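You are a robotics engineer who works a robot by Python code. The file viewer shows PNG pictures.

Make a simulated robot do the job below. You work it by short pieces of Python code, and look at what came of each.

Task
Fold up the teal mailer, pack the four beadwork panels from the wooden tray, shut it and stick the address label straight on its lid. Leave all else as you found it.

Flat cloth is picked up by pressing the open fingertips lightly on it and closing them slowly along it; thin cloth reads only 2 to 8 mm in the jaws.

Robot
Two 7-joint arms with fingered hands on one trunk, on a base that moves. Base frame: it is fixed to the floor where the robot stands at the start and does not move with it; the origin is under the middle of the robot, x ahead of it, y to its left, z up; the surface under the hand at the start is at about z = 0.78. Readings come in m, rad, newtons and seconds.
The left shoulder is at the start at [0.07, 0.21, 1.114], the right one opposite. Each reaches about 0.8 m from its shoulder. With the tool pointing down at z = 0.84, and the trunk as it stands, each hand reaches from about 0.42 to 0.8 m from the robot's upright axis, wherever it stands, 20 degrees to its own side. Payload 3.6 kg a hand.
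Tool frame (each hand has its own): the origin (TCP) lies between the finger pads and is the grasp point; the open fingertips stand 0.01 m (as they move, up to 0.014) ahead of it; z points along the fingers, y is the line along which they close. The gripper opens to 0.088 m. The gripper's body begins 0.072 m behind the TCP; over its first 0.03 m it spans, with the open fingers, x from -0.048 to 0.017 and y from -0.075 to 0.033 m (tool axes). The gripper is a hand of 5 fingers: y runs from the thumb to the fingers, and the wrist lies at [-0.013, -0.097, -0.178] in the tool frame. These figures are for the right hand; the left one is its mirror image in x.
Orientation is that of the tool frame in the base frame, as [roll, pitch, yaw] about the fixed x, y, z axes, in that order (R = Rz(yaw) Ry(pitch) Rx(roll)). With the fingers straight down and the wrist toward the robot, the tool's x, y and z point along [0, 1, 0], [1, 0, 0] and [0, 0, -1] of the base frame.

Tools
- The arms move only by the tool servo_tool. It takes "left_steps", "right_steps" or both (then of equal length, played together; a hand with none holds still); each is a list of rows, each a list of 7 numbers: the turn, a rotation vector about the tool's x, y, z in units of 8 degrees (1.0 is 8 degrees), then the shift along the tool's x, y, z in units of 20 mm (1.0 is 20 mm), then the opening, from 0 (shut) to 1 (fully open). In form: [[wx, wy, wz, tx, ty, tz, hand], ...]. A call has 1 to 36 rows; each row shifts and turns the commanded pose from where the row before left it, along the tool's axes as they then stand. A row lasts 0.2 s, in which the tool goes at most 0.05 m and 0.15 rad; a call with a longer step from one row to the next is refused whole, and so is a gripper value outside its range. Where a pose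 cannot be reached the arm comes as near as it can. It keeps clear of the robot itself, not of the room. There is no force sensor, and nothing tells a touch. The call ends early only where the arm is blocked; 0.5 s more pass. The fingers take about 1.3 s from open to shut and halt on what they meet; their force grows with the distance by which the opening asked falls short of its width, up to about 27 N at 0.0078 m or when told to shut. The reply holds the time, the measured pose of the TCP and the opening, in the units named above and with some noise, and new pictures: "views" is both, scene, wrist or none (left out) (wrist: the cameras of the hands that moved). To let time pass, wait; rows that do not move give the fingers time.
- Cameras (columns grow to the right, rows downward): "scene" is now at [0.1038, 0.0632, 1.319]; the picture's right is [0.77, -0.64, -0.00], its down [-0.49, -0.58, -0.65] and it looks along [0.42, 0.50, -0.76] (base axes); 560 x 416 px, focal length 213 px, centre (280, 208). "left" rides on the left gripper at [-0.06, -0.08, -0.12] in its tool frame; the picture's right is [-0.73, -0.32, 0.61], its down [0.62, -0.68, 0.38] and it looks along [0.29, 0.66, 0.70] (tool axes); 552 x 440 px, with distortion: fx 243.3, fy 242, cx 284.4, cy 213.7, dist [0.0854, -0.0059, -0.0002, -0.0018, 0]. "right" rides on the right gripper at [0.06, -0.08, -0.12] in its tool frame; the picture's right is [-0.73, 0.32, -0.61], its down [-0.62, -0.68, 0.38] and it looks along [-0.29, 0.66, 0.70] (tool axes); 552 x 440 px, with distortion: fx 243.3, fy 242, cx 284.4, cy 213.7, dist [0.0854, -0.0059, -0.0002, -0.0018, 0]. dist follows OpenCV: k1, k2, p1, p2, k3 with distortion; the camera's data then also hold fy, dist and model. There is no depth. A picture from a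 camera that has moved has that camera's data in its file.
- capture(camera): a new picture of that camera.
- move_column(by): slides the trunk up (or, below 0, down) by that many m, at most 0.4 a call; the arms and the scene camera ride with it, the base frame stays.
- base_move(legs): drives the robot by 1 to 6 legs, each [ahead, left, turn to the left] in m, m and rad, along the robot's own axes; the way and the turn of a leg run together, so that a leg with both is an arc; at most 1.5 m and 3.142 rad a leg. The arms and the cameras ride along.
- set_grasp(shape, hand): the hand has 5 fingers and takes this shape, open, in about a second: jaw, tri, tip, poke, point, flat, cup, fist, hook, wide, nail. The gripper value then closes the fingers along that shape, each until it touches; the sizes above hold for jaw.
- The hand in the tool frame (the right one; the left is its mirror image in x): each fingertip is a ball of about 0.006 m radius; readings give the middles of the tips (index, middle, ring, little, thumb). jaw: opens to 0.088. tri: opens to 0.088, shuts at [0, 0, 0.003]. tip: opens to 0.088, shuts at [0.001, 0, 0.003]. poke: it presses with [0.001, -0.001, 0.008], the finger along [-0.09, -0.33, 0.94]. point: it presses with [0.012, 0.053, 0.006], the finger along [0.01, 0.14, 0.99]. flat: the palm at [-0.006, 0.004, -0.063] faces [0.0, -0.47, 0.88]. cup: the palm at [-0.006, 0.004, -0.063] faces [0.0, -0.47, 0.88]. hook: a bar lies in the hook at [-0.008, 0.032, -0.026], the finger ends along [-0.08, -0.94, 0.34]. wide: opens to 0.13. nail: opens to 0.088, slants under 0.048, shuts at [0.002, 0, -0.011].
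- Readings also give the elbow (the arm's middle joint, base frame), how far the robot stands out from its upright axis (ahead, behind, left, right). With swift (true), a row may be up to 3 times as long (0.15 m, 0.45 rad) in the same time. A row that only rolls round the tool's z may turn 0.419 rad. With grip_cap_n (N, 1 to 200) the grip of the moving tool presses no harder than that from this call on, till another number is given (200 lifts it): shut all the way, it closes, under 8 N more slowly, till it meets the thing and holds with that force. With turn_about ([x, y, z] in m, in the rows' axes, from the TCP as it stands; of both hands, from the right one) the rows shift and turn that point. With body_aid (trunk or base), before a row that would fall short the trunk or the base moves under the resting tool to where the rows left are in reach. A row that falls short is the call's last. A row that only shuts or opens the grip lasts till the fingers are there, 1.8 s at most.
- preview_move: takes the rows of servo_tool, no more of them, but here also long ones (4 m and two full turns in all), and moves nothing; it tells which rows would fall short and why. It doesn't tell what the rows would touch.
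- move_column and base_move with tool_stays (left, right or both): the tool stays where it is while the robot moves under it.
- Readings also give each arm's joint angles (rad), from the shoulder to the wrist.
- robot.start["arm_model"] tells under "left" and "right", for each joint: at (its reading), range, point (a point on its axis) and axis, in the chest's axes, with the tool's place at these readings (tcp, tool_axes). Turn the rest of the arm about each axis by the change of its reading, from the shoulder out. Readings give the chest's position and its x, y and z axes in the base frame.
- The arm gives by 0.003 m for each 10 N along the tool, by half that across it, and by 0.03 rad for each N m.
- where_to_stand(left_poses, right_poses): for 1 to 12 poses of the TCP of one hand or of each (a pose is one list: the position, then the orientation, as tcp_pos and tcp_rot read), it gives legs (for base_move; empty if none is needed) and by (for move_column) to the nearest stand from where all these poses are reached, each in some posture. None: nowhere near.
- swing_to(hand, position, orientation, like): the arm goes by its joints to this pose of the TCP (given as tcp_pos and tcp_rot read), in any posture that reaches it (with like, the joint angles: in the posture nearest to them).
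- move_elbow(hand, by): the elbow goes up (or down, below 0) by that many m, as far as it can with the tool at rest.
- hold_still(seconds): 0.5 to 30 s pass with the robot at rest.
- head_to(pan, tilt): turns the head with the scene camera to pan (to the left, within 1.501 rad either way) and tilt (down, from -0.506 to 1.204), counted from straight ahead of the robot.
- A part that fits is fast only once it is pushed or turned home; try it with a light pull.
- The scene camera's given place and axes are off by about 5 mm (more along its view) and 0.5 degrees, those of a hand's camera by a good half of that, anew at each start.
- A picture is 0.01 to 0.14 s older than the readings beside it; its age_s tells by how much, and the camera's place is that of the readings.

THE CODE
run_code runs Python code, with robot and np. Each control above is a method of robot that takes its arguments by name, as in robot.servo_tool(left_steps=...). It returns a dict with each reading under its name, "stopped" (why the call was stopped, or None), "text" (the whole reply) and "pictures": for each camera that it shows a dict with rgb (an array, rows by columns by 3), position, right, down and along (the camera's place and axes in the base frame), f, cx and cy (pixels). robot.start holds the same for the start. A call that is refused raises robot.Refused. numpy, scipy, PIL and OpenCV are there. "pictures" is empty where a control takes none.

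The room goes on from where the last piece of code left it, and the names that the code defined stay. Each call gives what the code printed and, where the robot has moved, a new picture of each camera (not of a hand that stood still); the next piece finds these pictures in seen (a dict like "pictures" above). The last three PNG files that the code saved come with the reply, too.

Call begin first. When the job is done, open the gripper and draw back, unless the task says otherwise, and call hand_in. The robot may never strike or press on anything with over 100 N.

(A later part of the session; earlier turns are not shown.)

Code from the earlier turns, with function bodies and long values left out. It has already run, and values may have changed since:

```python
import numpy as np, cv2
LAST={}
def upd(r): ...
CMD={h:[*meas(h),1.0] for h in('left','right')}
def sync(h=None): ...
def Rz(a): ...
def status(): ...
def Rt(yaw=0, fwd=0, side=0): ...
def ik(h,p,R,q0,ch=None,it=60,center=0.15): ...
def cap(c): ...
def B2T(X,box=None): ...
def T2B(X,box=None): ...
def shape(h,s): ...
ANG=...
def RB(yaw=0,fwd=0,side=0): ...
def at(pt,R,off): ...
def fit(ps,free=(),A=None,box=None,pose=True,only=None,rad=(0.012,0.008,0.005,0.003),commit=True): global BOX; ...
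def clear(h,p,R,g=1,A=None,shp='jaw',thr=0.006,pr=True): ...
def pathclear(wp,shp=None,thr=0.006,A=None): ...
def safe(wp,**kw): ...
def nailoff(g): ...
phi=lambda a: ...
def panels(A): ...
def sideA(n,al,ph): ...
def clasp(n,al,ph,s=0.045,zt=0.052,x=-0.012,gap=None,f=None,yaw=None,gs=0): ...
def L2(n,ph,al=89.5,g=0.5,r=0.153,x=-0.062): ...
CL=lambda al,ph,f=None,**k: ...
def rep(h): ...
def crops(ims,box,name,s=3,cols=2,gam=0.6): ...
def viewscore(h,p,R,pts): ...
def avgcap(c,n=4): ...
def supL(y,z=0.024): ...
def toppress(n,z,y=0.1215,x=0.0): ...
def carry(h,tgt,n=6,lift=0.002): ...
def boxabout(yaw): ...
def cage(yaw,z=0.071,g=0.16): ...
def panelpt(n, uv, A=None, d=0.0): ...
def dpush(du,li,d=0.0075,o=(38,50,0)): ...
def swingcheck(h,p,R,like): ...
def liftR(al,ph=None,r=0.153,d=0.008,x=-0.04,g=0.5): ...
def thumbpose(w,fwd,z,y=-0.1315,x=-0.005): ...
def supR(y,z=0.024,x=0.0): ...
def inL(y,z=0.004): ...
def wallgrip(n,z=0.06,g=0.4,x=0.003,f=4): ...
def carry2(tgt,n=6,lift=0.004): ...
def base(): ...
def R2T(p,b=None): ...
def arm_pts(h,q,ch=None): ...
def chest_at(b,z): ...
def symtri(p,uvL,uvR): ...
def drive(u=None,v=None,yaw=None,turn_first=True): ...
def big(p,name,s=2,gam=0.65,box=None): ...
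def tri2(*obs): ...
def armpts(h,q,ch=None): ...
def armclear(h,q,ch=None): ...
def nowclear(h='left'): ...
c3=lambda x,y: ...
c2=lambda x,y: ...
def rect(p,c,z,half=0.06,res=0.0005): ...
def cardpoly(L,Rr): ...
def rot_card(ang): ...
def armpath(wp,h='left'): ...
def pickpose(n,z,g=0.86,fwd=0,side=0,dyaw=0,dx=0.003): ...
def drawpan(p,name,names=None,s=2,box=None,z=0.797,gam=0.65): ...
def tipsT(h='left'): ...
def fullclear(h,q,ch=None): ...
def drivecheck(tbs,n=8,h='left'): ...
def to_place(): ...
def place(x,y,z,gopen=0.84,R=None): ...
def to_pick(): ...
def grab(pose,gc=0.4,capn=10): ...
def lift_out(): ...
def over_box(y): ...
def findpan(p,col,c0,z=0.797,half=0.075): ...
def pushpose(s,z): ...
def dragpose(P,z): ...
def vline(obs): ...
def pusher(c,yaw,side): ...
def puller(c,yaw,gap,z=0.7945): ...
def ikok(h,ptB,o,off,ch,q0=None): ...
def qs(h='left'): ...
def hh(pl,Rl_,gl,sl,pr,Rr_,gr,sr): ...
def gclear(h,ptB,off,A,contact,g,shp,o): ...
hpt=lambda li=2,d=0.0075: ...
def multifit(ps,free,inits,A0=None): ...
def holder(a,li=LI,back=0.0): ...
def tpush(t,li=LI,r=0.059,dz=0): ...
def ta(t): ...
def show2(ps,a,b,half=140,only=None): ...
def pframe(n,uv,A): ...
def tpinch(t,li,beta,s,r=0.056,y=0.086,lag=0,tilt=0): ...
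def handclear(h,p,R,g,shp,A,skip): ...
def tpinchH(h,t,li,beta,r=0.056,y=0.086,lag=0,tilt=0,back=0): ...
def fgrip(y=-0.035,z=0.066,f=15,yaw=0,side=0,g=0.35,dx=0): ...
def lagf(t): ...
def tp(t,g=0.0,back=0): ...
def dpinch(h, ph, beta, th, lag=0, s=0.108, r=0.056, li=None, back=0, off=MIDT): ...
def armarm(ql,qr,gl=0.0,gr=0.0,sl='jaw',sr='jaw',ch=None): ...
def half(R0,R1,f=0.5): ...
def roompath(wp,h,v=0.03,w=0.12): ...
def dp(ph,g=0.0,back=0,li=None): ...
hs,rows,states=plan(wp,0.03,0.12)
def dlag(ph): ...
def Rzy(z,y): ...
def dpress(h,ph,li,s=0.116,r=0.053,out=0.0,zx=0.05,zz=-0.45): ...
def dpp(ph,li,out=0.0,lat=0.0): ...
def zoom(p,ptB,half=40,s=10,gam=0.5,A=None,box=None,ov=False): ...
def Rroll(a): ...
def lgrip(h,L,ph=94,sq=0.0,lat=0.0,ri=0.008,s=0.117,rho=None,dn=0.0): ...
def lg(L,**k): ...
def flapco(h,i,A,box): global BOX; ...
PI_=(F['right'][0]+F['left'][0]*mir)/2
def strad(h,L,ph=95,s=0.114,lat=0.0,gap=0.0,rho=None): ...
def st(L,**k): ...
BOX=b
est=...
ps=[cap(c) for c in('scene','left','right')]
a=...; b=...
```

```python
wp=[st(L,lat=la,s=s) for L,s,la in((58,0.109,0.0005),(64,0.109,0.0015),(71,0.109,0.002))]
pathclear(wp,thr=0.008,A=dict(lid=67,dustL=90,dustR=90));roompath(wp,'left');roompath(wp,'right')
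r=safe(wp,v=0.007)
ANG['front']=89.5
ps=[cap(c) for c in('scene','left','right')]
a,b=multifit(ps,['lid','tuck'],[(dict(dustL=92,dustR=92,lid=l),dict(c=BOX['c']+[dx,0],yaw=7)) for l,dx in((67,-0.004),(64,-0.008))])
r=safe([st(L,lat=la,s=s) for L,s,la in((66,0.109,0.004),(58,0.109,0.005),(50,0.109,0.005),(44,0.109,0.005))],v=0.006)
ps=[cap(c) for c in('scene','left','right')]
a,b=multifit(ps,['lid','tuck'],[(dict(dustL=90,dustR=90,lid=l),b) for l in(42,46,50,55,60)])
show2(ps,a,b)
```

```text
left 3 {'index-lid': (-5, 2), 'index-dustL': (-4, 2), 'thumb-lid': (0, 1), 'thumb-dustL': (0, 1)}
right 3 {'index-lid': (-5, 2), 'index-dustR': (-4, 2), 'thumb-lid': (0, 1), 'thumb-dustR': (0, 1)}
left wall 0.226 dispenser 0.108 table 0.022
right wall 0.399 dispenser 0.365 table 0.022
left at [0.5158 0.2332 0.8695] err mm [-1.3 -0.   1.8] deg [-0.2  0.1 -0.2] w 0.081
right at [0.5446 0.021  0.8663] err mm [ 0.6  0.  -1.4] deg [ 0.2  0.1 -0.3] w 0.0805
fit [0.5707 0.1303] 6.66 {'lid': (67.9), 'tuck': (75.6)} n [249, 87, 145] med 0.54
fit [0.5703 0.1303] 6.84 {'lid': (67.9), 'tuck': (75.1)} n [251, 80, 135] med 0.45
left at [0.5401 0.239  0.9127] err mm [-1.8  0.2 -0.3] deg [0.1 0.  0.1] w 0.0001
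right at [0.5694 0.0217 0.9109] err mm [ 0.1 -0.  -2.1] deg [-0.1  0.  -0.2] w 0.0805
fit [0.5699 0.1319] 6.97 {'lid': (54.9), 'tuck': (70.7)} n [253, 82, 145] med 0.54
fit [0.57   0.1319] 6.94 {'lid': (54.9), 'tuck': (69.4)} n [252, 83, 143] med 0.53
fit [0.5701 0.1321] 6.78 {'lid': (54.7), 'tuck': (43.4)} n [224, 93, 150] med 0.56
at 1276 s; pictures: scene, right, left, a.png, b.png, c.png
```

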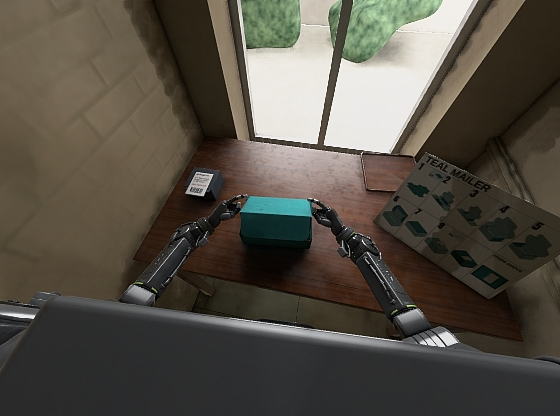

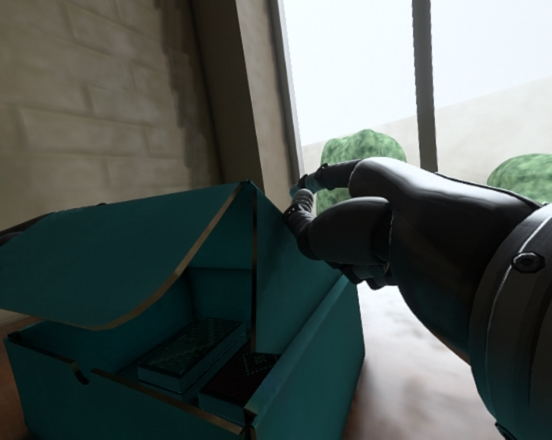

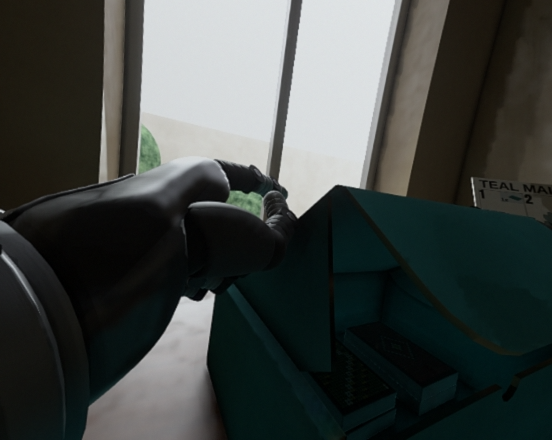

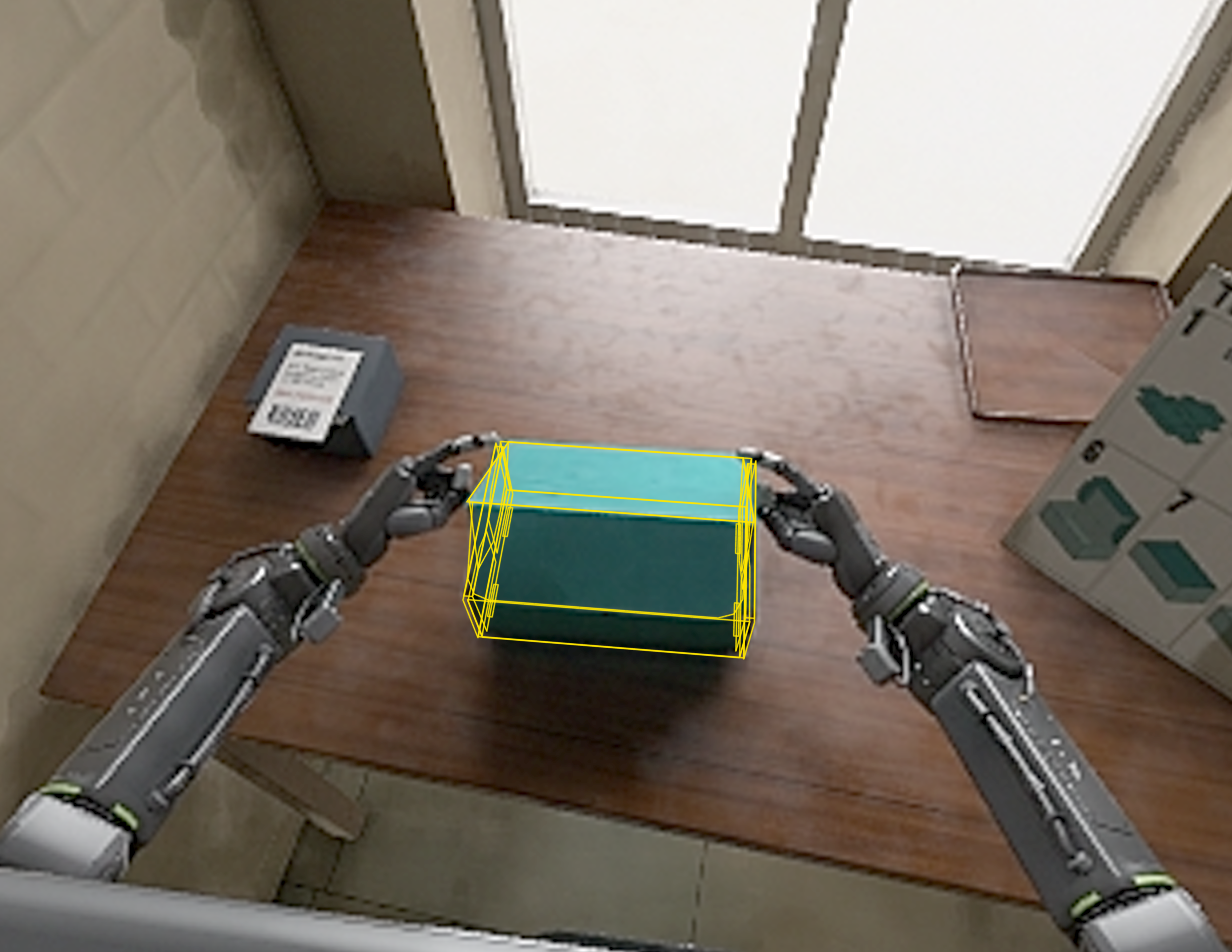

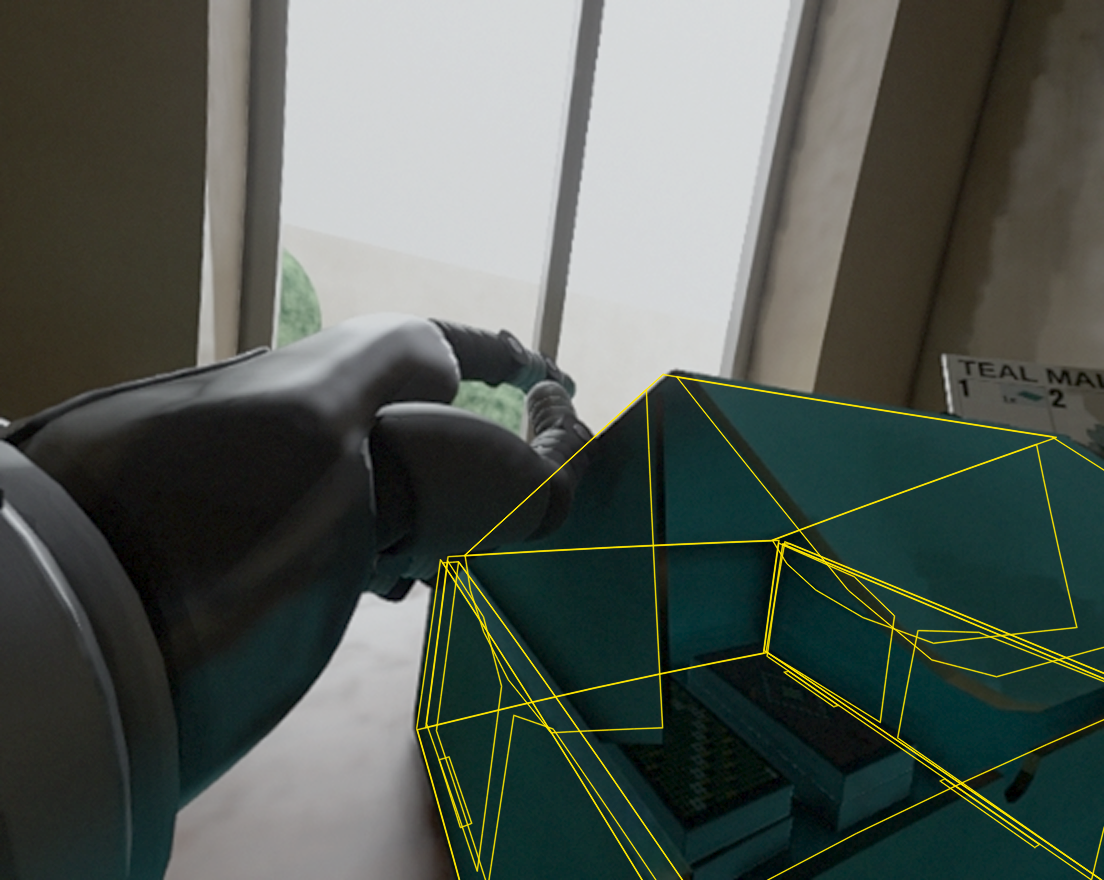

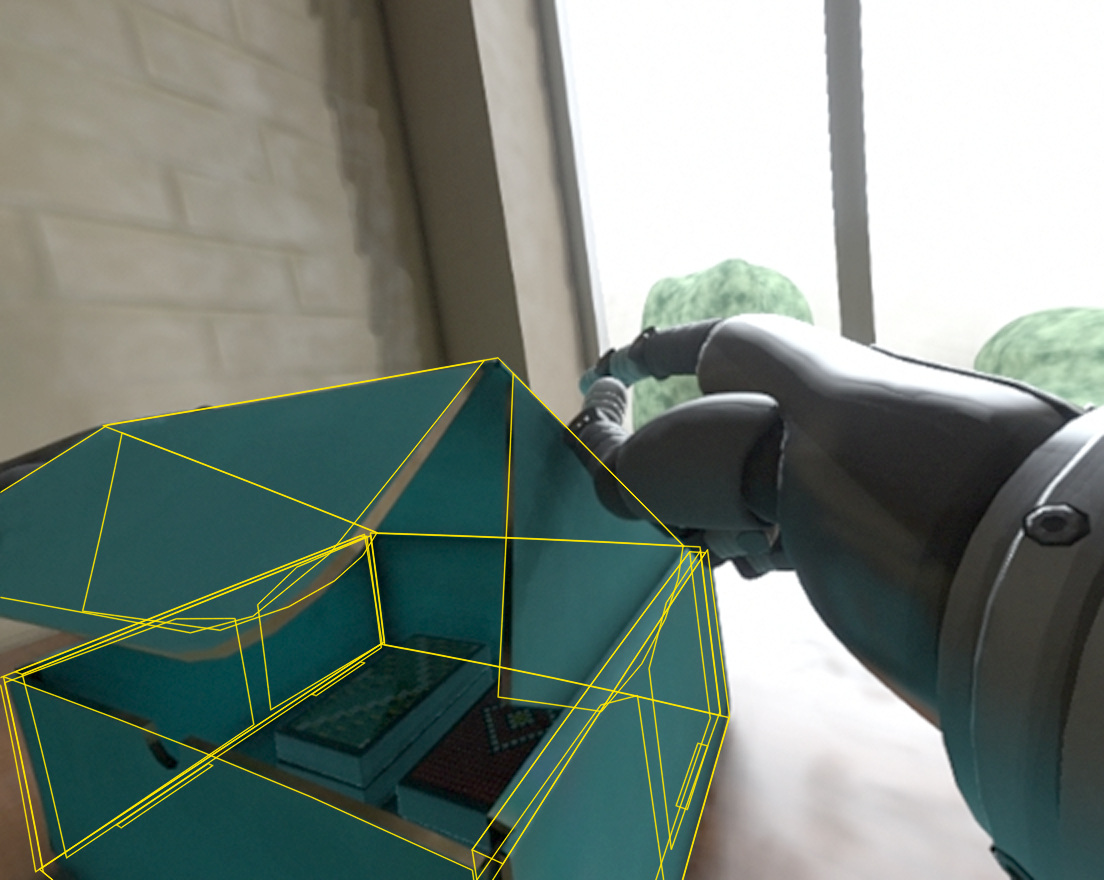

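```python
r=safe([st(44,lat=0.08,s=0.109)],v=0.02)
ps=[cap(c) for c in('scene','left','right')]
a,b=multifit(ps,['lid','tuck','front'],[(dict(dustL=90,dustR=90,lid=55,tuck=t,front=89.5),b) for t in(72,77,82)])
BOX=b;ANG.update(a);show2(ps,a,b)
shape('left','tip');shape('right','tip')
for h in hs: print(h,np.round(np.array(LAST[h+'_fingertips'])[[0,4]],4))
TI=np.array([0.0,0.050,0.002]);TT=np.array([0.0,-0.050,0.001])
def backsup(y=0.0,z=0.066,gap=0.0,side=8,fwd=0):
    R=RB(-90,fwd,side);return at(B2T([0.0865+0.006+gap,y,z]),R,(TI+TT)/2),R,1.0
def tstrad(L,t,r=0.045,y=-0.03,gap=0.0,out=0.0,side=0):
    A=dict(lid=L,tuck=t);pt=panelpt('tuck',(0.325+r,y),A,-0.0075-out)
    o,es,ey,en=pframe('lid',(0.165,y),A);ss=np.linspace(0,0.16,1601);P=o+ss[:,None]*es-(0.0075+gap)*en
    d=np.linalg.norm(P-pt,axis=1);i=np.argmin(np.abs(d-0.1));yy=(P[i]-pt)/d[i]
    z=np.array([yy[2],0,-yy[0]]);z=z*np.cos(np.radians(side))+np.array([0,np.sin(np.radians(side)),0])
    R=Rz(BOX['yaw'])@Rzy(z,yy);return at(B2T(pt),R,TT),R,1.0
for side in(0,20):
  for rr in(0.035,0.045):
    q=np.array([0.7,1.1,-1.3,1.8,-0.85,0.45,1.7])
    for L,t in((55,77),(56,95),(58,106),(68,106)):
        p,R,g=tstrad(L,t,rr,side=side);q,e,mg,el=ik('right',p,R,q,it=30,center=0.05)
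        print(side,rr,L,t,round(mg,2),'pitch',round(np.degrees(np.arcsin(R[2,1])),1),'hh',round(hh(*backsup(),'tip',p,R,1.0,'tip'),3),end='');clear('right',p,R,1.0,dict(lid=L,tuck=t),'tip',0.004)
p,R,g=backsup();print(ik('left',p,R,np.array([1.3,1.2,-1.5,1.9,1.8,-0.6,-0.5])));clear('left',p,R,1.0,None,'tip',0.02)
```

```text
left at [0.5316 0.3141 0.9148] err mm [-1.   0.8  1.8] deg [0.1 0.  0.1] w 0.0001
right at [ 0.5783 -0.0527  0.912 ] err mm [-0.4  0.  -1. ] deg [-0.   0.  -0.3] w 0.0805
fit [0.5691 0.1311] 7.68 {'lid': (54.9), 'tuck': (73.8), 'front': (89.6)} n [248, 130, 163] med 0.59
fit [0.569  0.1311] 7.7 {'lid': (54.9), 'tuck': (73.8), 'front': (89.7)} n [248, 129, 161] med 0.59
fit [0.569  0.1311] 7.71 {'lid': (54.9), 'tuck': (73.8), 'front': (89.7)} n [246, 127, 162] med 0.59
left [[ 0.0003  0.0491  0.0022]
 [-0.0003 -0.0506  0.0011]]
right [[ 0.0014  0.0493  0.0015]
 [ 0.001  -0.0463  0.0019]]
0 0.035 55 77 0.04 pitch -13.5 hh 0.038    {'index-lid': -1, 'thumb-tuck': -1, 'thumb-lid': 4}
0 0.035 56 95 0.18 pitch -10.5 hh 0.032    {'thumb-lid': -6, 'thumb-tuck': -6, 'index-lid': -1, 'thenar-lid': 3, 'thenar-tuck': 3}
0 0.035 58 106 0.27 pitch -8.4 hh 0.028    {'thumb-tuck': -11, 'thumb-lid': -10, 'index-lid': -1, 'thenar-lid': 2, 'thenar-tuck': 3}
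0 0.035 68 106 0.3 pitch 1.6 hh 0.036    {'thumb-tuck': -11, 'thumb-lid': -10, 'index-lid': -1, 'thenar-lid': 2, 'thenar-tuck': 3}
0 0.045 55 77 0.17 pitch -7.2 hh 0.045    {'index-lid': -1, 'thumb-tuck': -1}
0 0.045 56 95 0.26 pitch -4.0 hh 0.036    {'thenar-lid': -4, 'thenar-tuck': -4, 'thumb-lid': -3, 'thumb-tuck': -3, 'index-lid': -1}
0 0.045 58 106 0.33 pitch -2.1 hh 0.031    {'thumb-lid': -11, 'thumb-tuck': -11, 'thenar-lid': -8, 'thenar-tuck': -8, 'index-lid': -1}
0 0.045 68 106 0.22 pitch 7.9 hh 0.038    {'thumb-lid': -11, 'thumb-tuck': -11, 'thenar-lid': -8, 'thenar-tuck': -8, 'index-lid': -1}
20 0.035 55 77 0.03 pitch -13.5 hh 0.039    {'thumb-tuck': -1, 'index-lid': 1, 'thumb-lid': 3}
20 0.035 56 95 0.18 pitch -10.5 hh 0.033    {'thumb-lid': -7, 'thumb-tuck': -7, 'thenar-lid': 1, 'index-lid': 1, 'thenar-tuck': 1}
20 0.035 58 106 0.3 pitch -8.4 hh 0.029    {'thumb-lid': -11, 'thumb-tuck': -10, 'thenar-lid': 0, 'index-lid': 1, 'thenar-tuck': 1}
20 0.035 68 106 0.44 pitch 1.6 hh 0.036    {'thumb-lid': -11, 'thumb-tuck': -10, 'thenar-lid': 0, 'index-lid': 1, 'thenar-tuck': 1}
20 0.045 55 77 0.18 pitch -7.2 hh 0.045    {'thumb-tuck': -1, 'ring-lid': 0, 'index-lid': 1, 'middle-lid': 3, 'ring-tuck': 3}
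20 0.045 56 95 0.3 pitch -4.0 hh 0.036    {'thenar-lid': -6, 'thenar-tuck': -6, 'thumb-lid': -4, 'thumb-tuck': -4, 'ring-lid': -2, 'middle-lid': 0, 'index-lid': 1, 'little-lid': 2}
20 0.045 58 106 0.4 pitch -2.1 hh 0.031    {'thumb-lid': -12, 'thumb-tuck': -12, 'thenar-lid': -9, 'thenar-tuck': -9, 'ring-lid': -2, 'middle-lid': 1, 'index-lid': 1, 'little-lid': 2}
20 0.045 68 106 0.48 pitch 7.9 hh 0.038    {'thumb-lid': -12, 'thumb-tuck': -12, 'thenar-lid': -9, 'thenar-tuck': -9, 'ring-lid': -2, 'middle-lid': 1, 'index-lid': 1, 'little-lid': 2}
(array([ 0.95121782,  0.16519428, -1.27551378,  0.50991003,  1.83527864,
       -0.86871405, -1.62438388]), np.float64(3.633841198399031e-13), np.float64(0.475000026978155), array([0.38052182, 0.28172152, 1.1620036 ]))
    {'index-back': -7, 'thumb-back': -5, 'thumb-lid': -5, 'index-lid': -5, 'middle-back': 7, 'middle-lid': 7, 'thenar-lid': 7, 'thenar-back': 13, 'cam-lid': 15}
at 1280 s; pictures: scene, right, left, a.png, b.png, c.png
```

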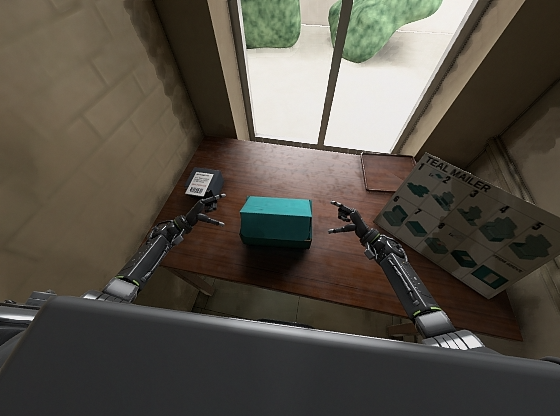

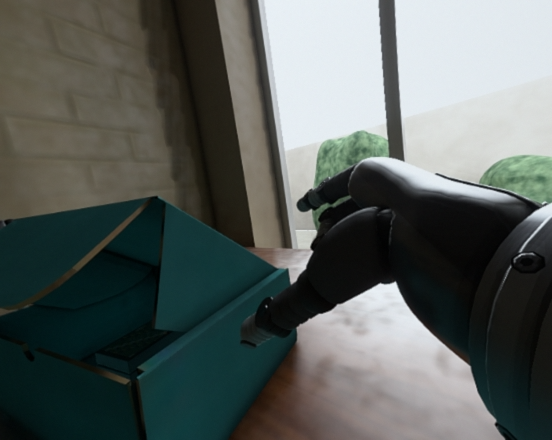

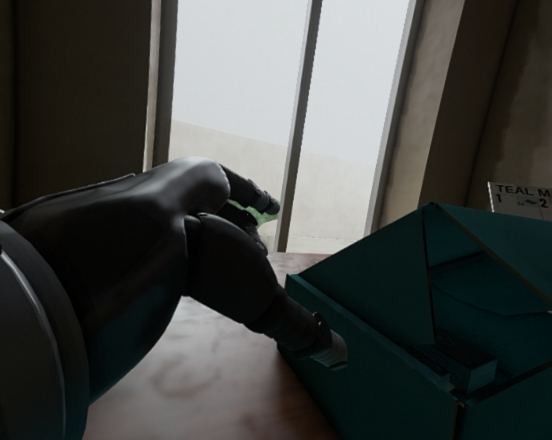

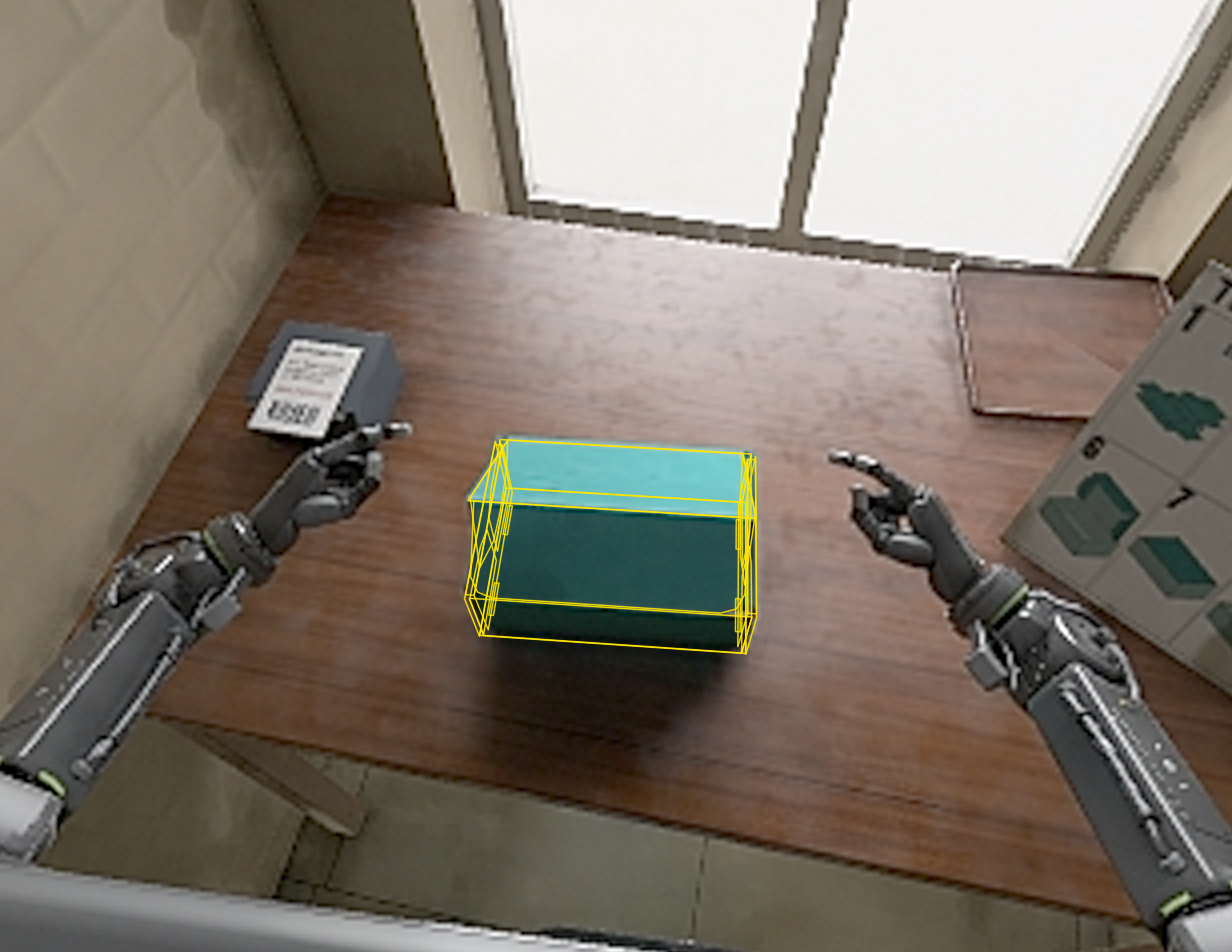

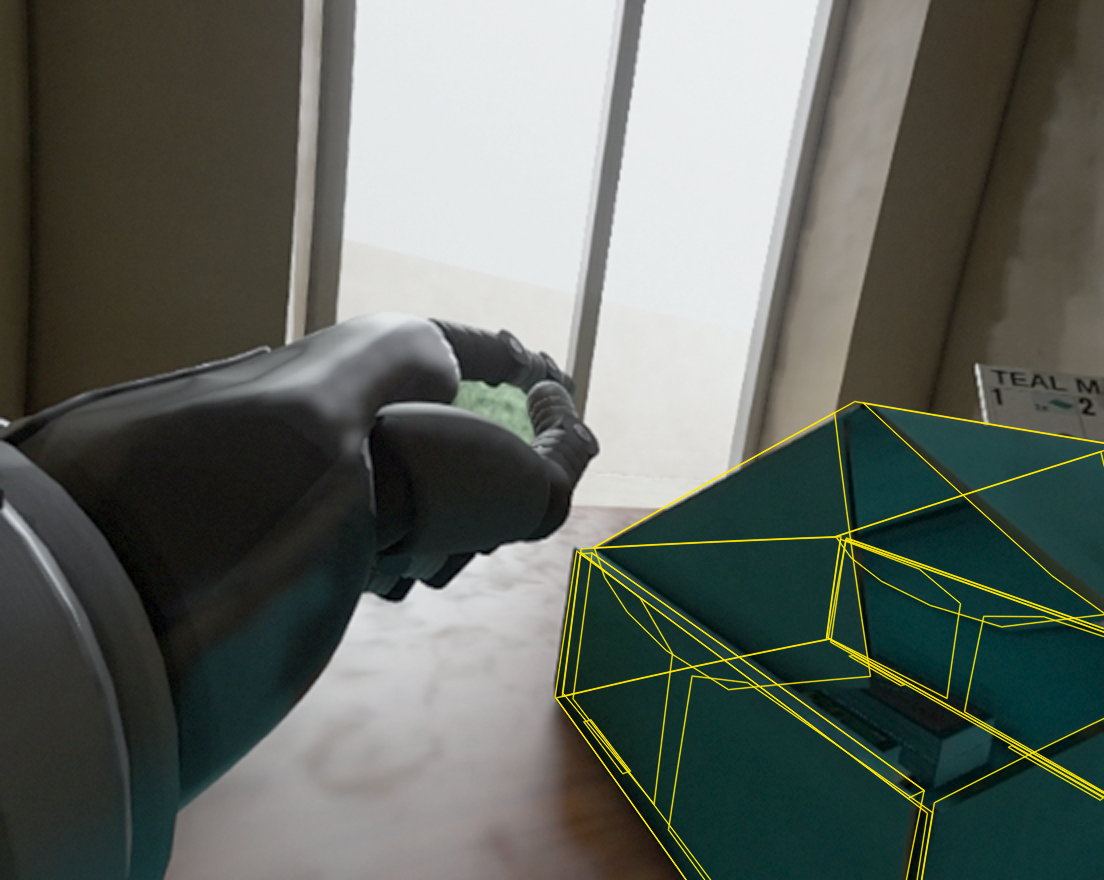

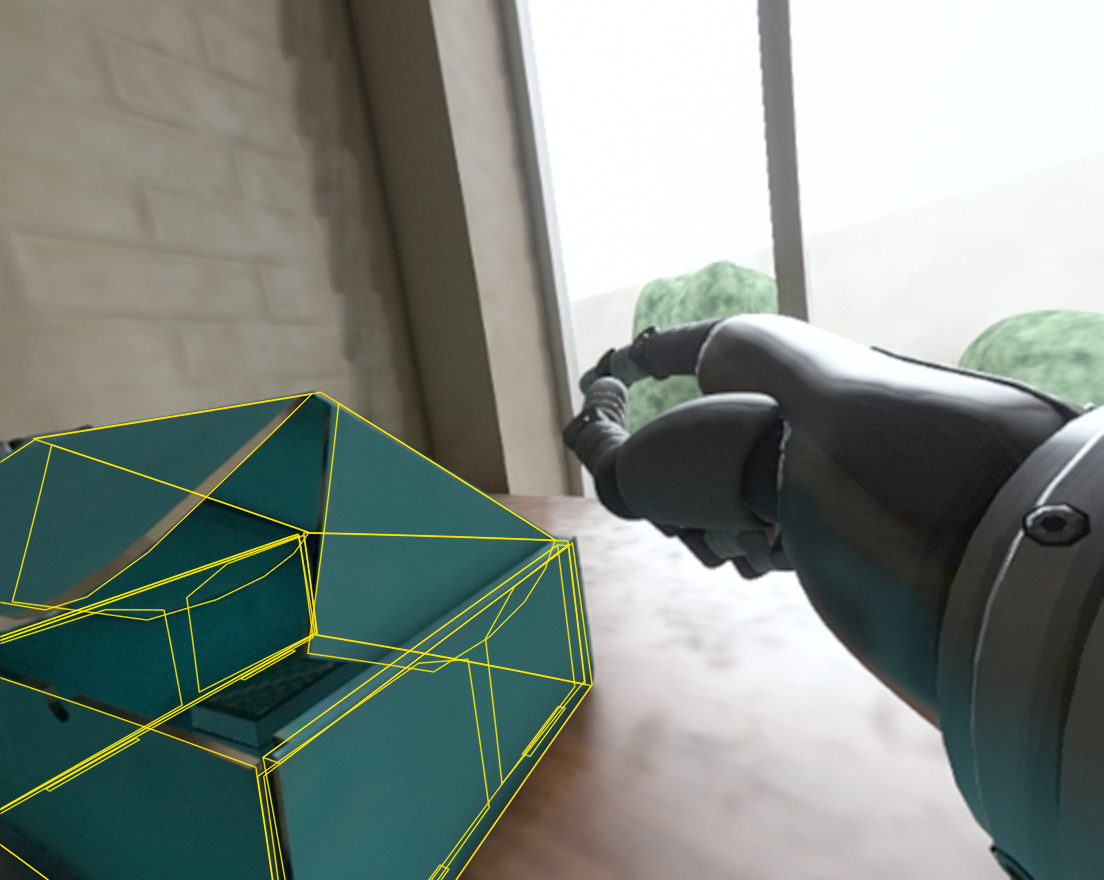

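```python
ch=chest_at(base(),1.28)
for side in(-10,-20,-30):
  for fwd in(0,15):
    p,R,g=backsup(0.0,side=side,fwd=fwd,z=0.068);q,e,mg,el=ik('left',p,R,np.array([1.3,1.2,-1.5,1.9,1.8,-0.6,-0.5]),ch)
    print(side,fwd,round(e,4),round(mg,2),np.round(q,1),np.round(T2B(p+R@TI),3),np.round(T2B(p+R@TT),3),end='');clear('left',p,R,1.0,None,'tip',0.008)
def tfin(L,t,o,r=0.038,y=0.0,out=0.0):
    R=RB(*o);return at(B2T(panelpt('tuck',(0.325+r,y),dict(lid=L,tuck=t),-0.0075-out)),R,PI_),R,1.0
res=[]
for yaw in(0,20,40,60,80):
  for fwd in(30,45,60,75):
    for side in(-60,-45,-30,-15,0,15,30):
        o=(yaw,fwd,side);z=Rt(*o)[:,2];ang=np.degrees(np.arccos(z@np.array([0.97,0,-0.24])))
        if ang>40: continue
        c=[handclear('right',*tfin(L,t,o)[:2],1.0,'point',dict(lid=L,tuck=t),('tuck',['index'])) for L,t in((55,74),(58,106),(70,104))]
        cm=min(x[0] for x in c)
        if cm<0.008: continue
        p,R,g=tfin(60,106,o);q,e,mg,el=ik('right',p,R,np.array([0.7,1.1,-1.3,1.8,-0.85,0.45,1.7]),ch,it=30)
        if e<0.001: res.append((round(min(mg,0.5)+cm*20-ang/100,2),o,round(ang),cm,round(mg,2),np.round(q,1)))
res.sort(key=lambda x:-x[0])
for x in res[:8]: print(x)
```

```text
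-10 0 0.0192 0.08 [ 1.1 -0.  -1.4  0.1  2.  -1.3 -1.6] [ 0.092 -0.05   0.068] [0.093 0.05  0.068]    {'index-back': -4, 'index-lid': -3, 'thumb-back': 0, 'thumb-lid': 0}
-10 15 0.0249 0.17 [ 1.   0.2 -1.2  0.3  2.2 -1.2 -1.6] [ 0.095 -0.048  0.08 ] [0.09  0.048 0.056]    {'index-back': -3, 'thumb-back': -2, 'thumb-lid': -1, 'index-lid': -1}
-20 0 0.0486 0.02 [ 1.1 -0.  -1.5  0.1  2.1 -1.4 -1.5] [ 0.092 -0.05   0.068] [0.093 0.05  0.068]    {'index-back': -4, 'thumb-back': 0, 'index-lid': 0, 'thumb-lid': 3}
-20 15 0.0449 0.04 [ 1.1  0.1 -1.3  0.2  2.3 -1.4 -1.6] [ 0.097 -0.048  0.08 ] [0.088 0.048 0.056]    {'thumb-back': -4, 'index-back': 0, 'index-lid': 0, 'thumb-lid': 1}
-30 0 0.0699 0.0 [ 1.1 -0.  -1.5  0.1  2.2 -1.4 -1.4] [ 0.092 -0.05   0.068] [0.093 0.05  0.068]    {'index-back': -4, 'thumb-back': 0, 'index-lid': 3, 'thumb-lid': 6}
-30 15 0.0643 0.0 [ 1.1  0.1 -1.4  0.1  2.4 -1.4 -1.5] [ 0.099 -0.048  0.079] [0.086 0.048 0.057]    {'thumb-back': -6, 'index-back': 2, 'index-lid': 3, 'thumb-lid': 4}
(np.float64(0.66), (60, 30, -60), 12, 0.014, np.float64(0.56), array([ 0.9,  0.6, -1.9,  1.9, -0.9, -0.9,  0.8]))
(np.float64(0.63), (40, 45, -60), 7, 0.012, np.float64(0.47), array([ 0.7,  0.6, -1.8,  1.9, -1.1, -0.9,  0.9]))
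(np.float64(0.59), (40, 45, -45), 17, 0.013, np.float64(0.55), array([ 0.7,  0.6, -1.7,  1.9, -1.1, -0.9,  1.1]))
(np.float64(0.55), (20, 60, -30), 13, 0.009, np.float64(0.55), array([ 0.2,  0.4, -1.3,  1.7, -1.6, -0.9,  1.5]))
(np.float64(0.54), (20, 60, -45), 7, 0.009, np.float64(0.43), array([ 0.4,  0.5, -1.5,  1.7, -1.5, -1. ,  1.2]))
(np.float64(0.51), (20, 60, -15), 19, 0.01, np.float64(0.69), array([ 0. ,  0.4, -1.1,  1.6, -1.9, -0.7,  1.9]))
(np.float64(0.48), (20, 60, -60), 7, 0.009, np.float64(0.37), array([ 0.5,  0.5, -1.7,  1.8, -1.4, -1. ,  0.9]))
(np.float64(0.45), (40, 45, -30), 27, 0.011, np.float64(0.65), array([ 0.6,  0.6, -1.6,  1.9, -1.2, -0.7,  1.4]))
at 1280 s; pictures: none, as the robot has not moved
```

```python
for stn,cz in[((0.11,0.03,-12),1.28),((0.13,0.03,-15),1.30),((0.13,0.03,-15),1.25),((0.14,0.03,-22),1.28)]:
    ch=chest_at(stn,cz);print(stn,cz)
    for side,yaw in((-12,-90),(-20,-90)):
        p,R,g=backsup(0.02,side=side,z=0.07);q,e,mg,el=ik('left',p,R,np.array([1.3,1.2,-1.5,1.9,1.8,-0.6,-0.5]),ch)
        print('  L',side,round(e,4),round(mg,2),np.round(q,1),np.round(el,2),armclear('left',q,ch))
    for o in((60,30,-60),(40,45,-45),(40,45,-30),(20,60,-15)):
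        p,R,g=tfin(62,106,o,y=0.0);q2,e,mg,el=ik('right',p,R,np.array([0.7,1.1,-1.3,1.8,-0.85,0.45,1.7]),ch)
        print('  R',o,round(e,4),round(mg,2),np.round(q2,1),round(armarm(q,q2,1.0,1.0,'tip','point',ch),3))
```

```text
(0.11, 0.03, -12) 1.28
  L -12 0.0 0.41 [ 1.   0.8 -1.4  1.1  2.1 -1.  -1.2] [0.45 0.37 1.15] (0.348, 36, 0.039, 26)
  L -20 0.0 0.24 [ 1.   0.7 -1.4  0.9  2.2 -1.2 -1.3] [0.47 0.34 1.15] (0.348, 36, 0.044, 26)
  R (60, 30, -60) 0.0 0.67 [ 0.8  0.4 -1.8  1.8 -0.9 -0.6  0.7] 0.159
  R (40, 45, -45) 0.0 0.75 [ 0.6  0.4 -1.7  1.8 -1.2 -0.6  1.1] 0.158
  R (40, 45, -30) 0.0 0.76 [ 0.6  0.4 -1.6  1.8 -1.2 -0.5  1.3] 0.158
  R (20, 60, -15) 0.0 0.66 [ 0.2  0.3 -1.4  1.5 -1.9 -0.7  1.9] 0.158
(0.13, 0.03, -15) 1.3
  L -12 0.0 0.49 [ 0.9  0.9 -1.3  1.2  2.1 -0.9 -1.2] [0.47 0.38 1.16] (0.348, 36, 0.039, 26)
  L -20 0.0 0.33 [ 0.9  0.8 -1.4  1.   2.1 -1.1 -1.2] [0.48 0.36 1.16] (0.348, 36, 0.044, 26)
  R (60, 30, -60) 0.0 0.73 [ 0.7  0.4 -1.8  1.8 -1.  -0.5  0.7] 0.159
  R (40, 45, -45) 0.0 0.78 [ 0.5  0.4 -1.7  1.7 -1.3 -0.6  1.1] 0.158
  R (40, 45, -30) 0.0 0.79 [ 0.5  0.4 -1.6  1.7 -1.3 -0.5  1.4] 0.158
  R (20, 60, -15) 0.0 0.63 [ 0.2  0.2 -1.4  1.4 -2.  -0.7  2. ] 0.158
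(0.13, 0.03, -15) 1.25
  L -12 0.0 0.47 [ 1.   1.  -1.4  1.4  2.  -0.9 -1.1] [0.47 0.4  1.14] (0.348, 36, 0.039, 26)
  L -20 0.0 0.33 [ 1.   0.9 -1.4  1.2  2.2 -1.1 -1.1] [0.48 0.39 1.14] (0.348, 36, 0.044, 26)
  R (60, 30, -60) 0.0 0.56 [ 0.9  0.4 -1.9  2.  -0.8 -0.7  0.6] 0.159
  R (40, 45, -45) 0.0 0.62 [ 0.6  0.4 -1.7  1.9 -1.  -0.7  0.9] 0.158
  R (40, 45, -30) 0.0 0.63 [ 0.6  0.4 -1.7  1.9 -1.  -0.6  1.2] 0.158
  R (20, 60, -15) 0.0 0.69 [ 0.2  0.3 -1.4  1.7 -1.8 -0.7  1.7] 0.158
(0.14, 0.03, -22) 1.28
  L -12 0.0 0.59 [ 0.8  1.1 -1.3  1.4  2.1 -0.8 -1.2] [0.49 0.4  1.18] (0.348, 36, 0.039, 26)
  L -20 0.0 0.42 [ 0.8  1.1 -1.3  1.3  2.2 -1.  -1.2] [0.5  0.39 1.17] (0.348, 36, 0.044, 26)
  R (60, 30, -60) 0.0 0.7 [ 0.8  0.3 -1.9  1.8 -0.9 -0.5  0.6] 0.159
  R (40, 45, -45) 0.0 0.72 [ 0.6  0.3 -1.7  1.7 -1.2 -0.5  1. ] 0.158
  R (40, 45, -30) 0.0 0.72 [ 0.5  0.3 -1.7  1.7 -1.2 -0.4  1.2] 0.158
  R (20, 60, -15) 0.0 0.61 [ 0.2  0.2 -1.5  1.5 -1.9 -0.7  1.9] 0.158
at 1280 s; pictures: none, as the robot has not moved
```

```python
shape('right','point')
OT=(40,45,-40)
wp=[{'left':(np.array([0.53,0.32,1.02]),None,1.0),'right':(np.array([0.52,-0.07,1.0]),None,1.0)},{'left':(np.array([0.52,0.33,1.07]),Rt(-65,5,-10),1.0),'right':(np.array([0.47,0.0,1.06]),Rt(65,45,-30),1.0)}]
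pathclear(wp,thr=0.02);roompath(wp,'left');r=safe(wp)
print(drivecheck([(0.079,0.025,-14),(0.12,0.03,-14)],h='left'),drivecheck([(0.079,0.025,-14),(0.12,0.03,-14)],h='right'))
drive(0.12,0.03,-14)
upd(robot.move_column(by=-0.035));sync('left');sync('right');CMD['left'][2]=CMD['right'][2]=1.0
upd(robot.head_to(pan=0.45,tilt=1.0))
status()
ps=[cap(c) for c in('scene','left','right')]
a,b=fit(ps,['lid','tuck'],commit=False);show2(ps,a,b)
```

```text
left 20 {}
right 20 {}
left wall 0.082 dispenser 0.083 table 0.113
left at [0.52   0.3306 1.0703] err mm [0.  0.6 0.3] deg [ 0.2 -0.2 -0.4] w 0.0779
right at [ 4.7010e-01 -1.0000e-03  1.0581e+00] err mm [ 0.1 -1.  -1.9] deg [ 0.1 -0.1 -0.4] w 0.0
drive to (0.079, 0.025, -14) card 0.431 box 0.101
drive to (0.12, 0.03, -14) card 0.430 box 0.103
drive to (0.079, 0.025, -14) card 0.301 box 0.092
drive to (0.12, 0.03, -14) card 0.273 box 0.134
0.10126647025615987 0.09151508705354819
drive None [  0.118   0.028 -13.895] out [0.532, 0.267, 0.547, 0.537]
left [0.6368 0.1743 1.0359] z [-0.16 -0.1  -0.98] y [ 0.11 -0.99  0.08] w 0.0779 tip q [0.681, 1.086, -0.7, 1.663, -1.285, 1.262, 2.29] elbow [0.412 0.442 1.192]
right [ 0.4823 -0.1217  1.0233] z [ 0.75  0.26 -0.61] y [0.24 0.75 0.61] w 0.0 point q [0.429, 1.089, -1.21, 2.281, -1.136, -0.209, 1.396] elbow [ 0.147 -0.465  1.154]
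base [0.118 0.028 0.   ] -13.9 chest z 1.3013 out [0.533, 0.267, 0.546, 0.537]
fit [0.5694 0.1324] 7.61 {'lid': np.float64(55.2), 'tuck': np.float64(68.9)} n [237, 116, 181] med 0.49
at 1294 s; pictures: scene, right, left, a.png, b.png, c.png
```

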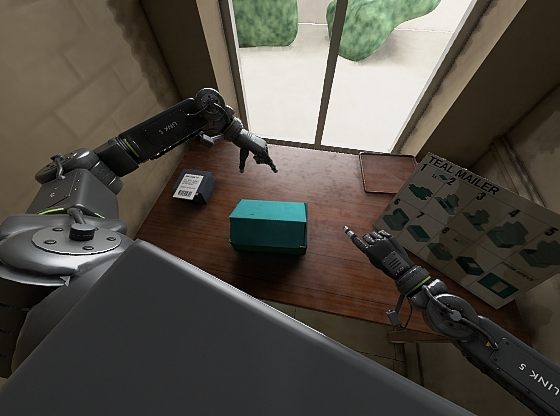

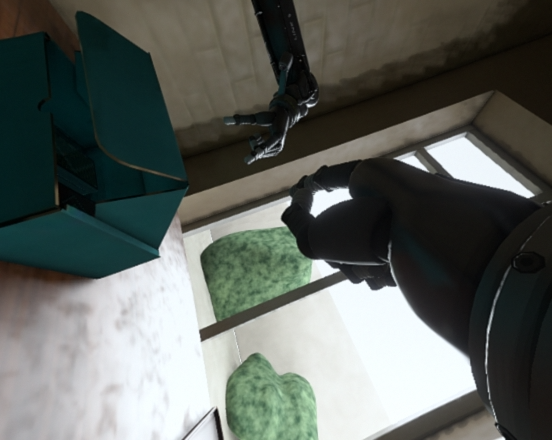

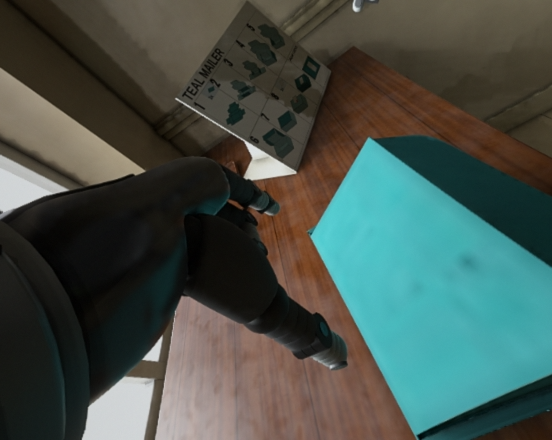

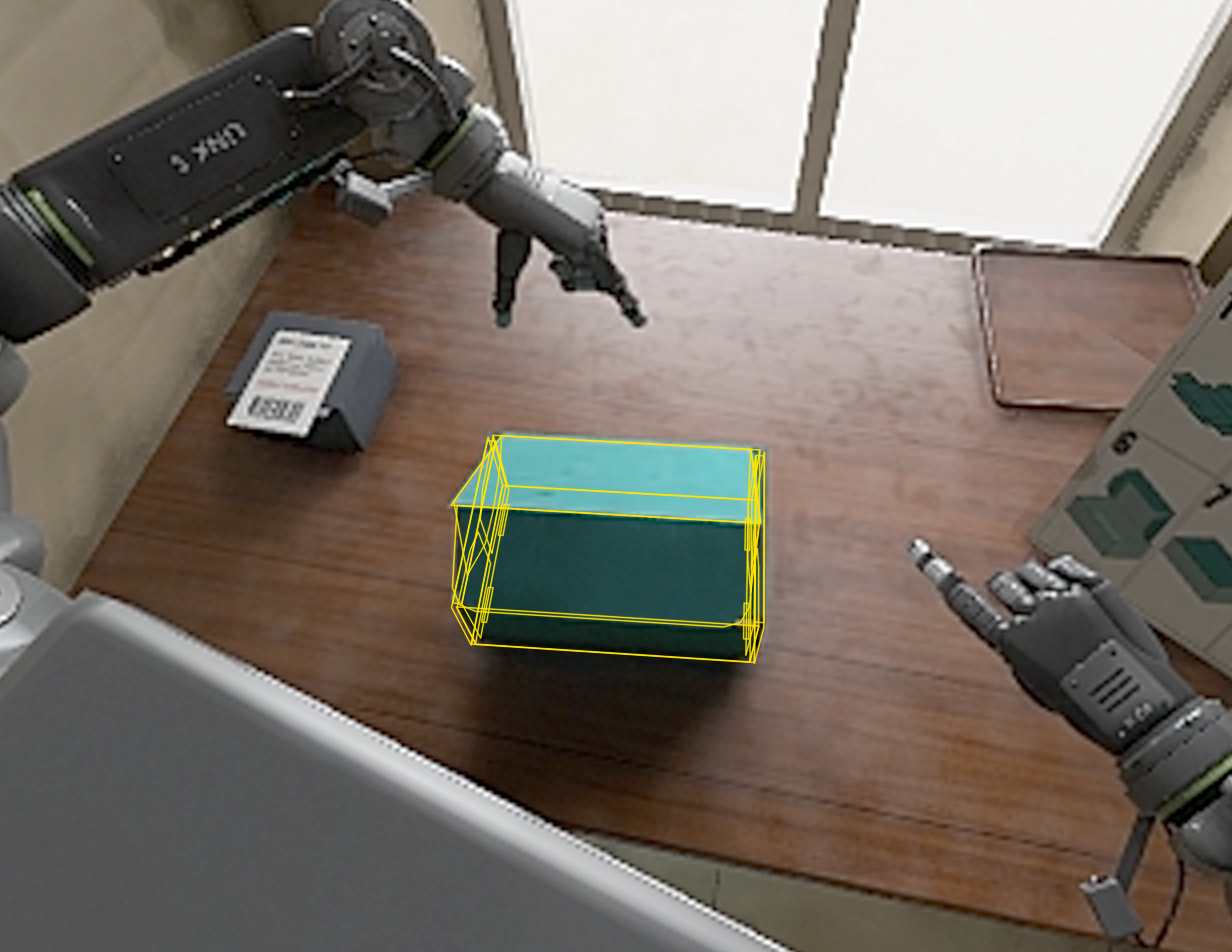

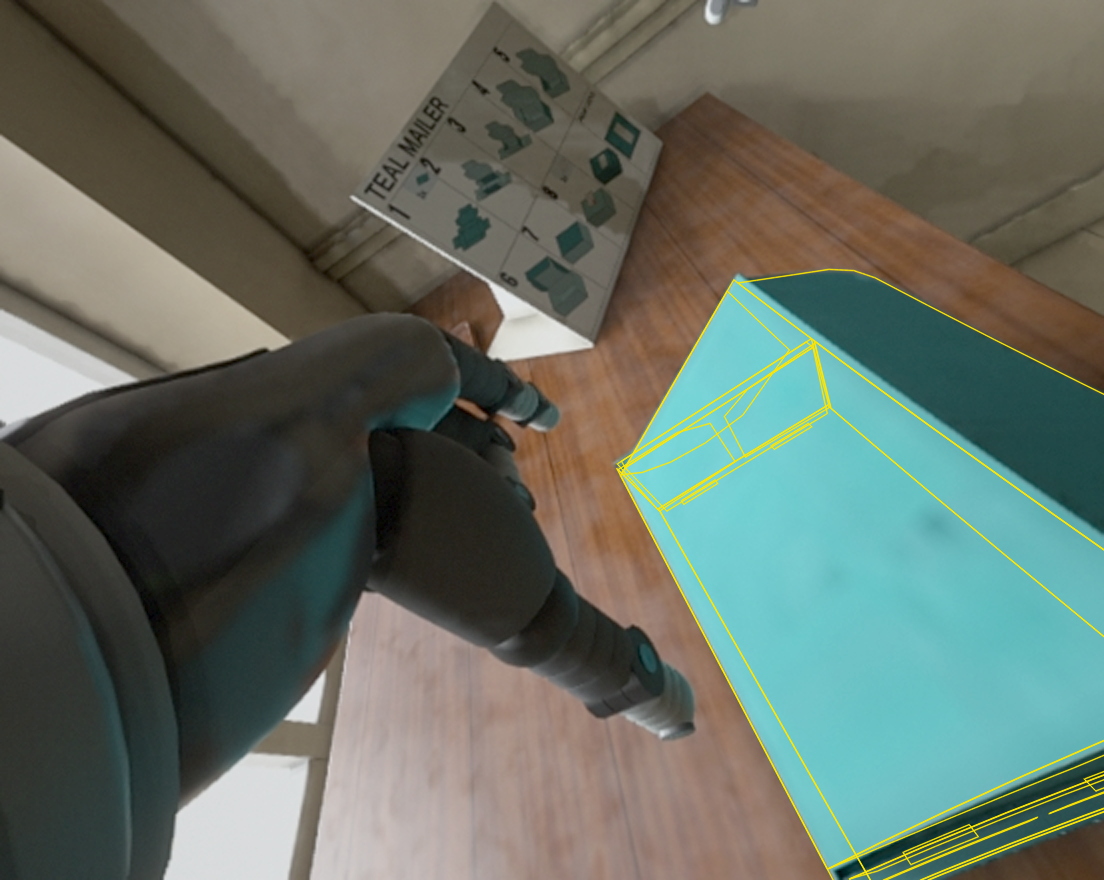

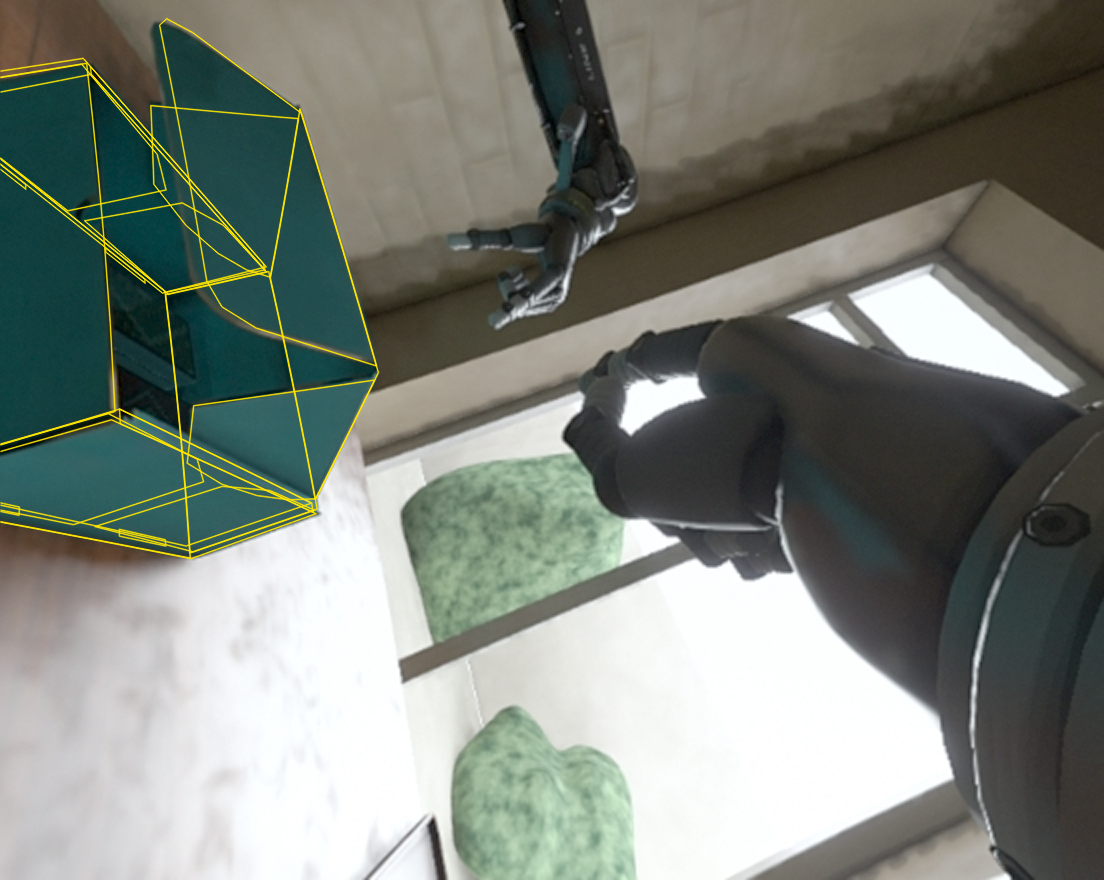

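```python
BOX=b;ANG.update(a);ANG['tuck']=73
pL,RL,_=backsup(0.0,side=-16,z=0.07,gap=0.012)
pR,RR,_=tfin(55,73,OT,y=-0.02,out=0.015)
wp=[{'left':(pL+[0.01,0,0.10],RL,1.0),'right':(pR+[-0.03,-0.08,0.04],RR,1.0)},{'left':(pL,RL,1.0),'right':(pR,RR,1.0)},{'left':backsup(0.0,side=-16,z=0.07,gap=0.003),'v':0.01}]
pathclear(wp,thr=0.008);roompath(wp,'left');roompath(wp,'right');armpath(wp,'left')
r=safe(wp,v=0.025);status()
ps=[cap(c) for c in('scene','left','right')]
a,b=fit(ps,['lid','tuck','back'],commit=False);show2(ps,a,b);rep('left')
```

```text
left 16 {'index-back': (-1, 15), 'index-lid': (2, 15), 'thumb-back': (3, 15), 'thumb-lid': (5, 15)}
right 16 {}
left wall 0.170 dispenser 0.146 table 0.063
right wall 0.172 dispenser 0.329 table 0.114
card 0.330 box 0.043 margin 0.10 ikerr 0.0000
left at [0.666  0.146  0.8515] err mm [1.5 0.9 0.1] deg [-0.3  0.1  0.1] w 0.0779
right at [0.486  0.0516 0.9352] err mm [ 0.8 -0.6 -0.9] deg [ 0.1  0.3 -0.2] w 0.0
left [0.666  0.146  0.8515] z [-0.27 -0.04 -0.96] y [ 0.13 -0.99  0.01] w 0.0779 tip q [0.789, 0.723, -1.091, 1.007, -1.255, 1.133, 1.96] elbow [0.459 0.346 1.136]
right [0.486  0.0516 0.9352] z [ 0.81  0.21 -0.55] y [0.15 0.83 0.54] w 0.0 point q [0.443, 0.494, -1.524, 1.934, -1.063, -0.489, 0.883] elbow [ 0.227 -0.337  1.045]
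base [0.118 0.028 0.   ] -13.9 chest z 1.3 out [0.575, 0.267, 0.467, 0.387]
fit [0.5743 0.1326] 7.62 {'lid': np.float64(51.6), 'tuck': np.float64(74.9), 'back': np.float64(91.3)} n [230, 48, 206] med 0.55
w 0.0779 [0.0968 0.0513 0.0703] [ 0.0973 -0.0484  0.0696] [0.1154 0.004  0.1082] [0.1299 0.0071 0.1105]
at 1299 s; pictures: scene, right, left, a.png, b.png, c.png
```

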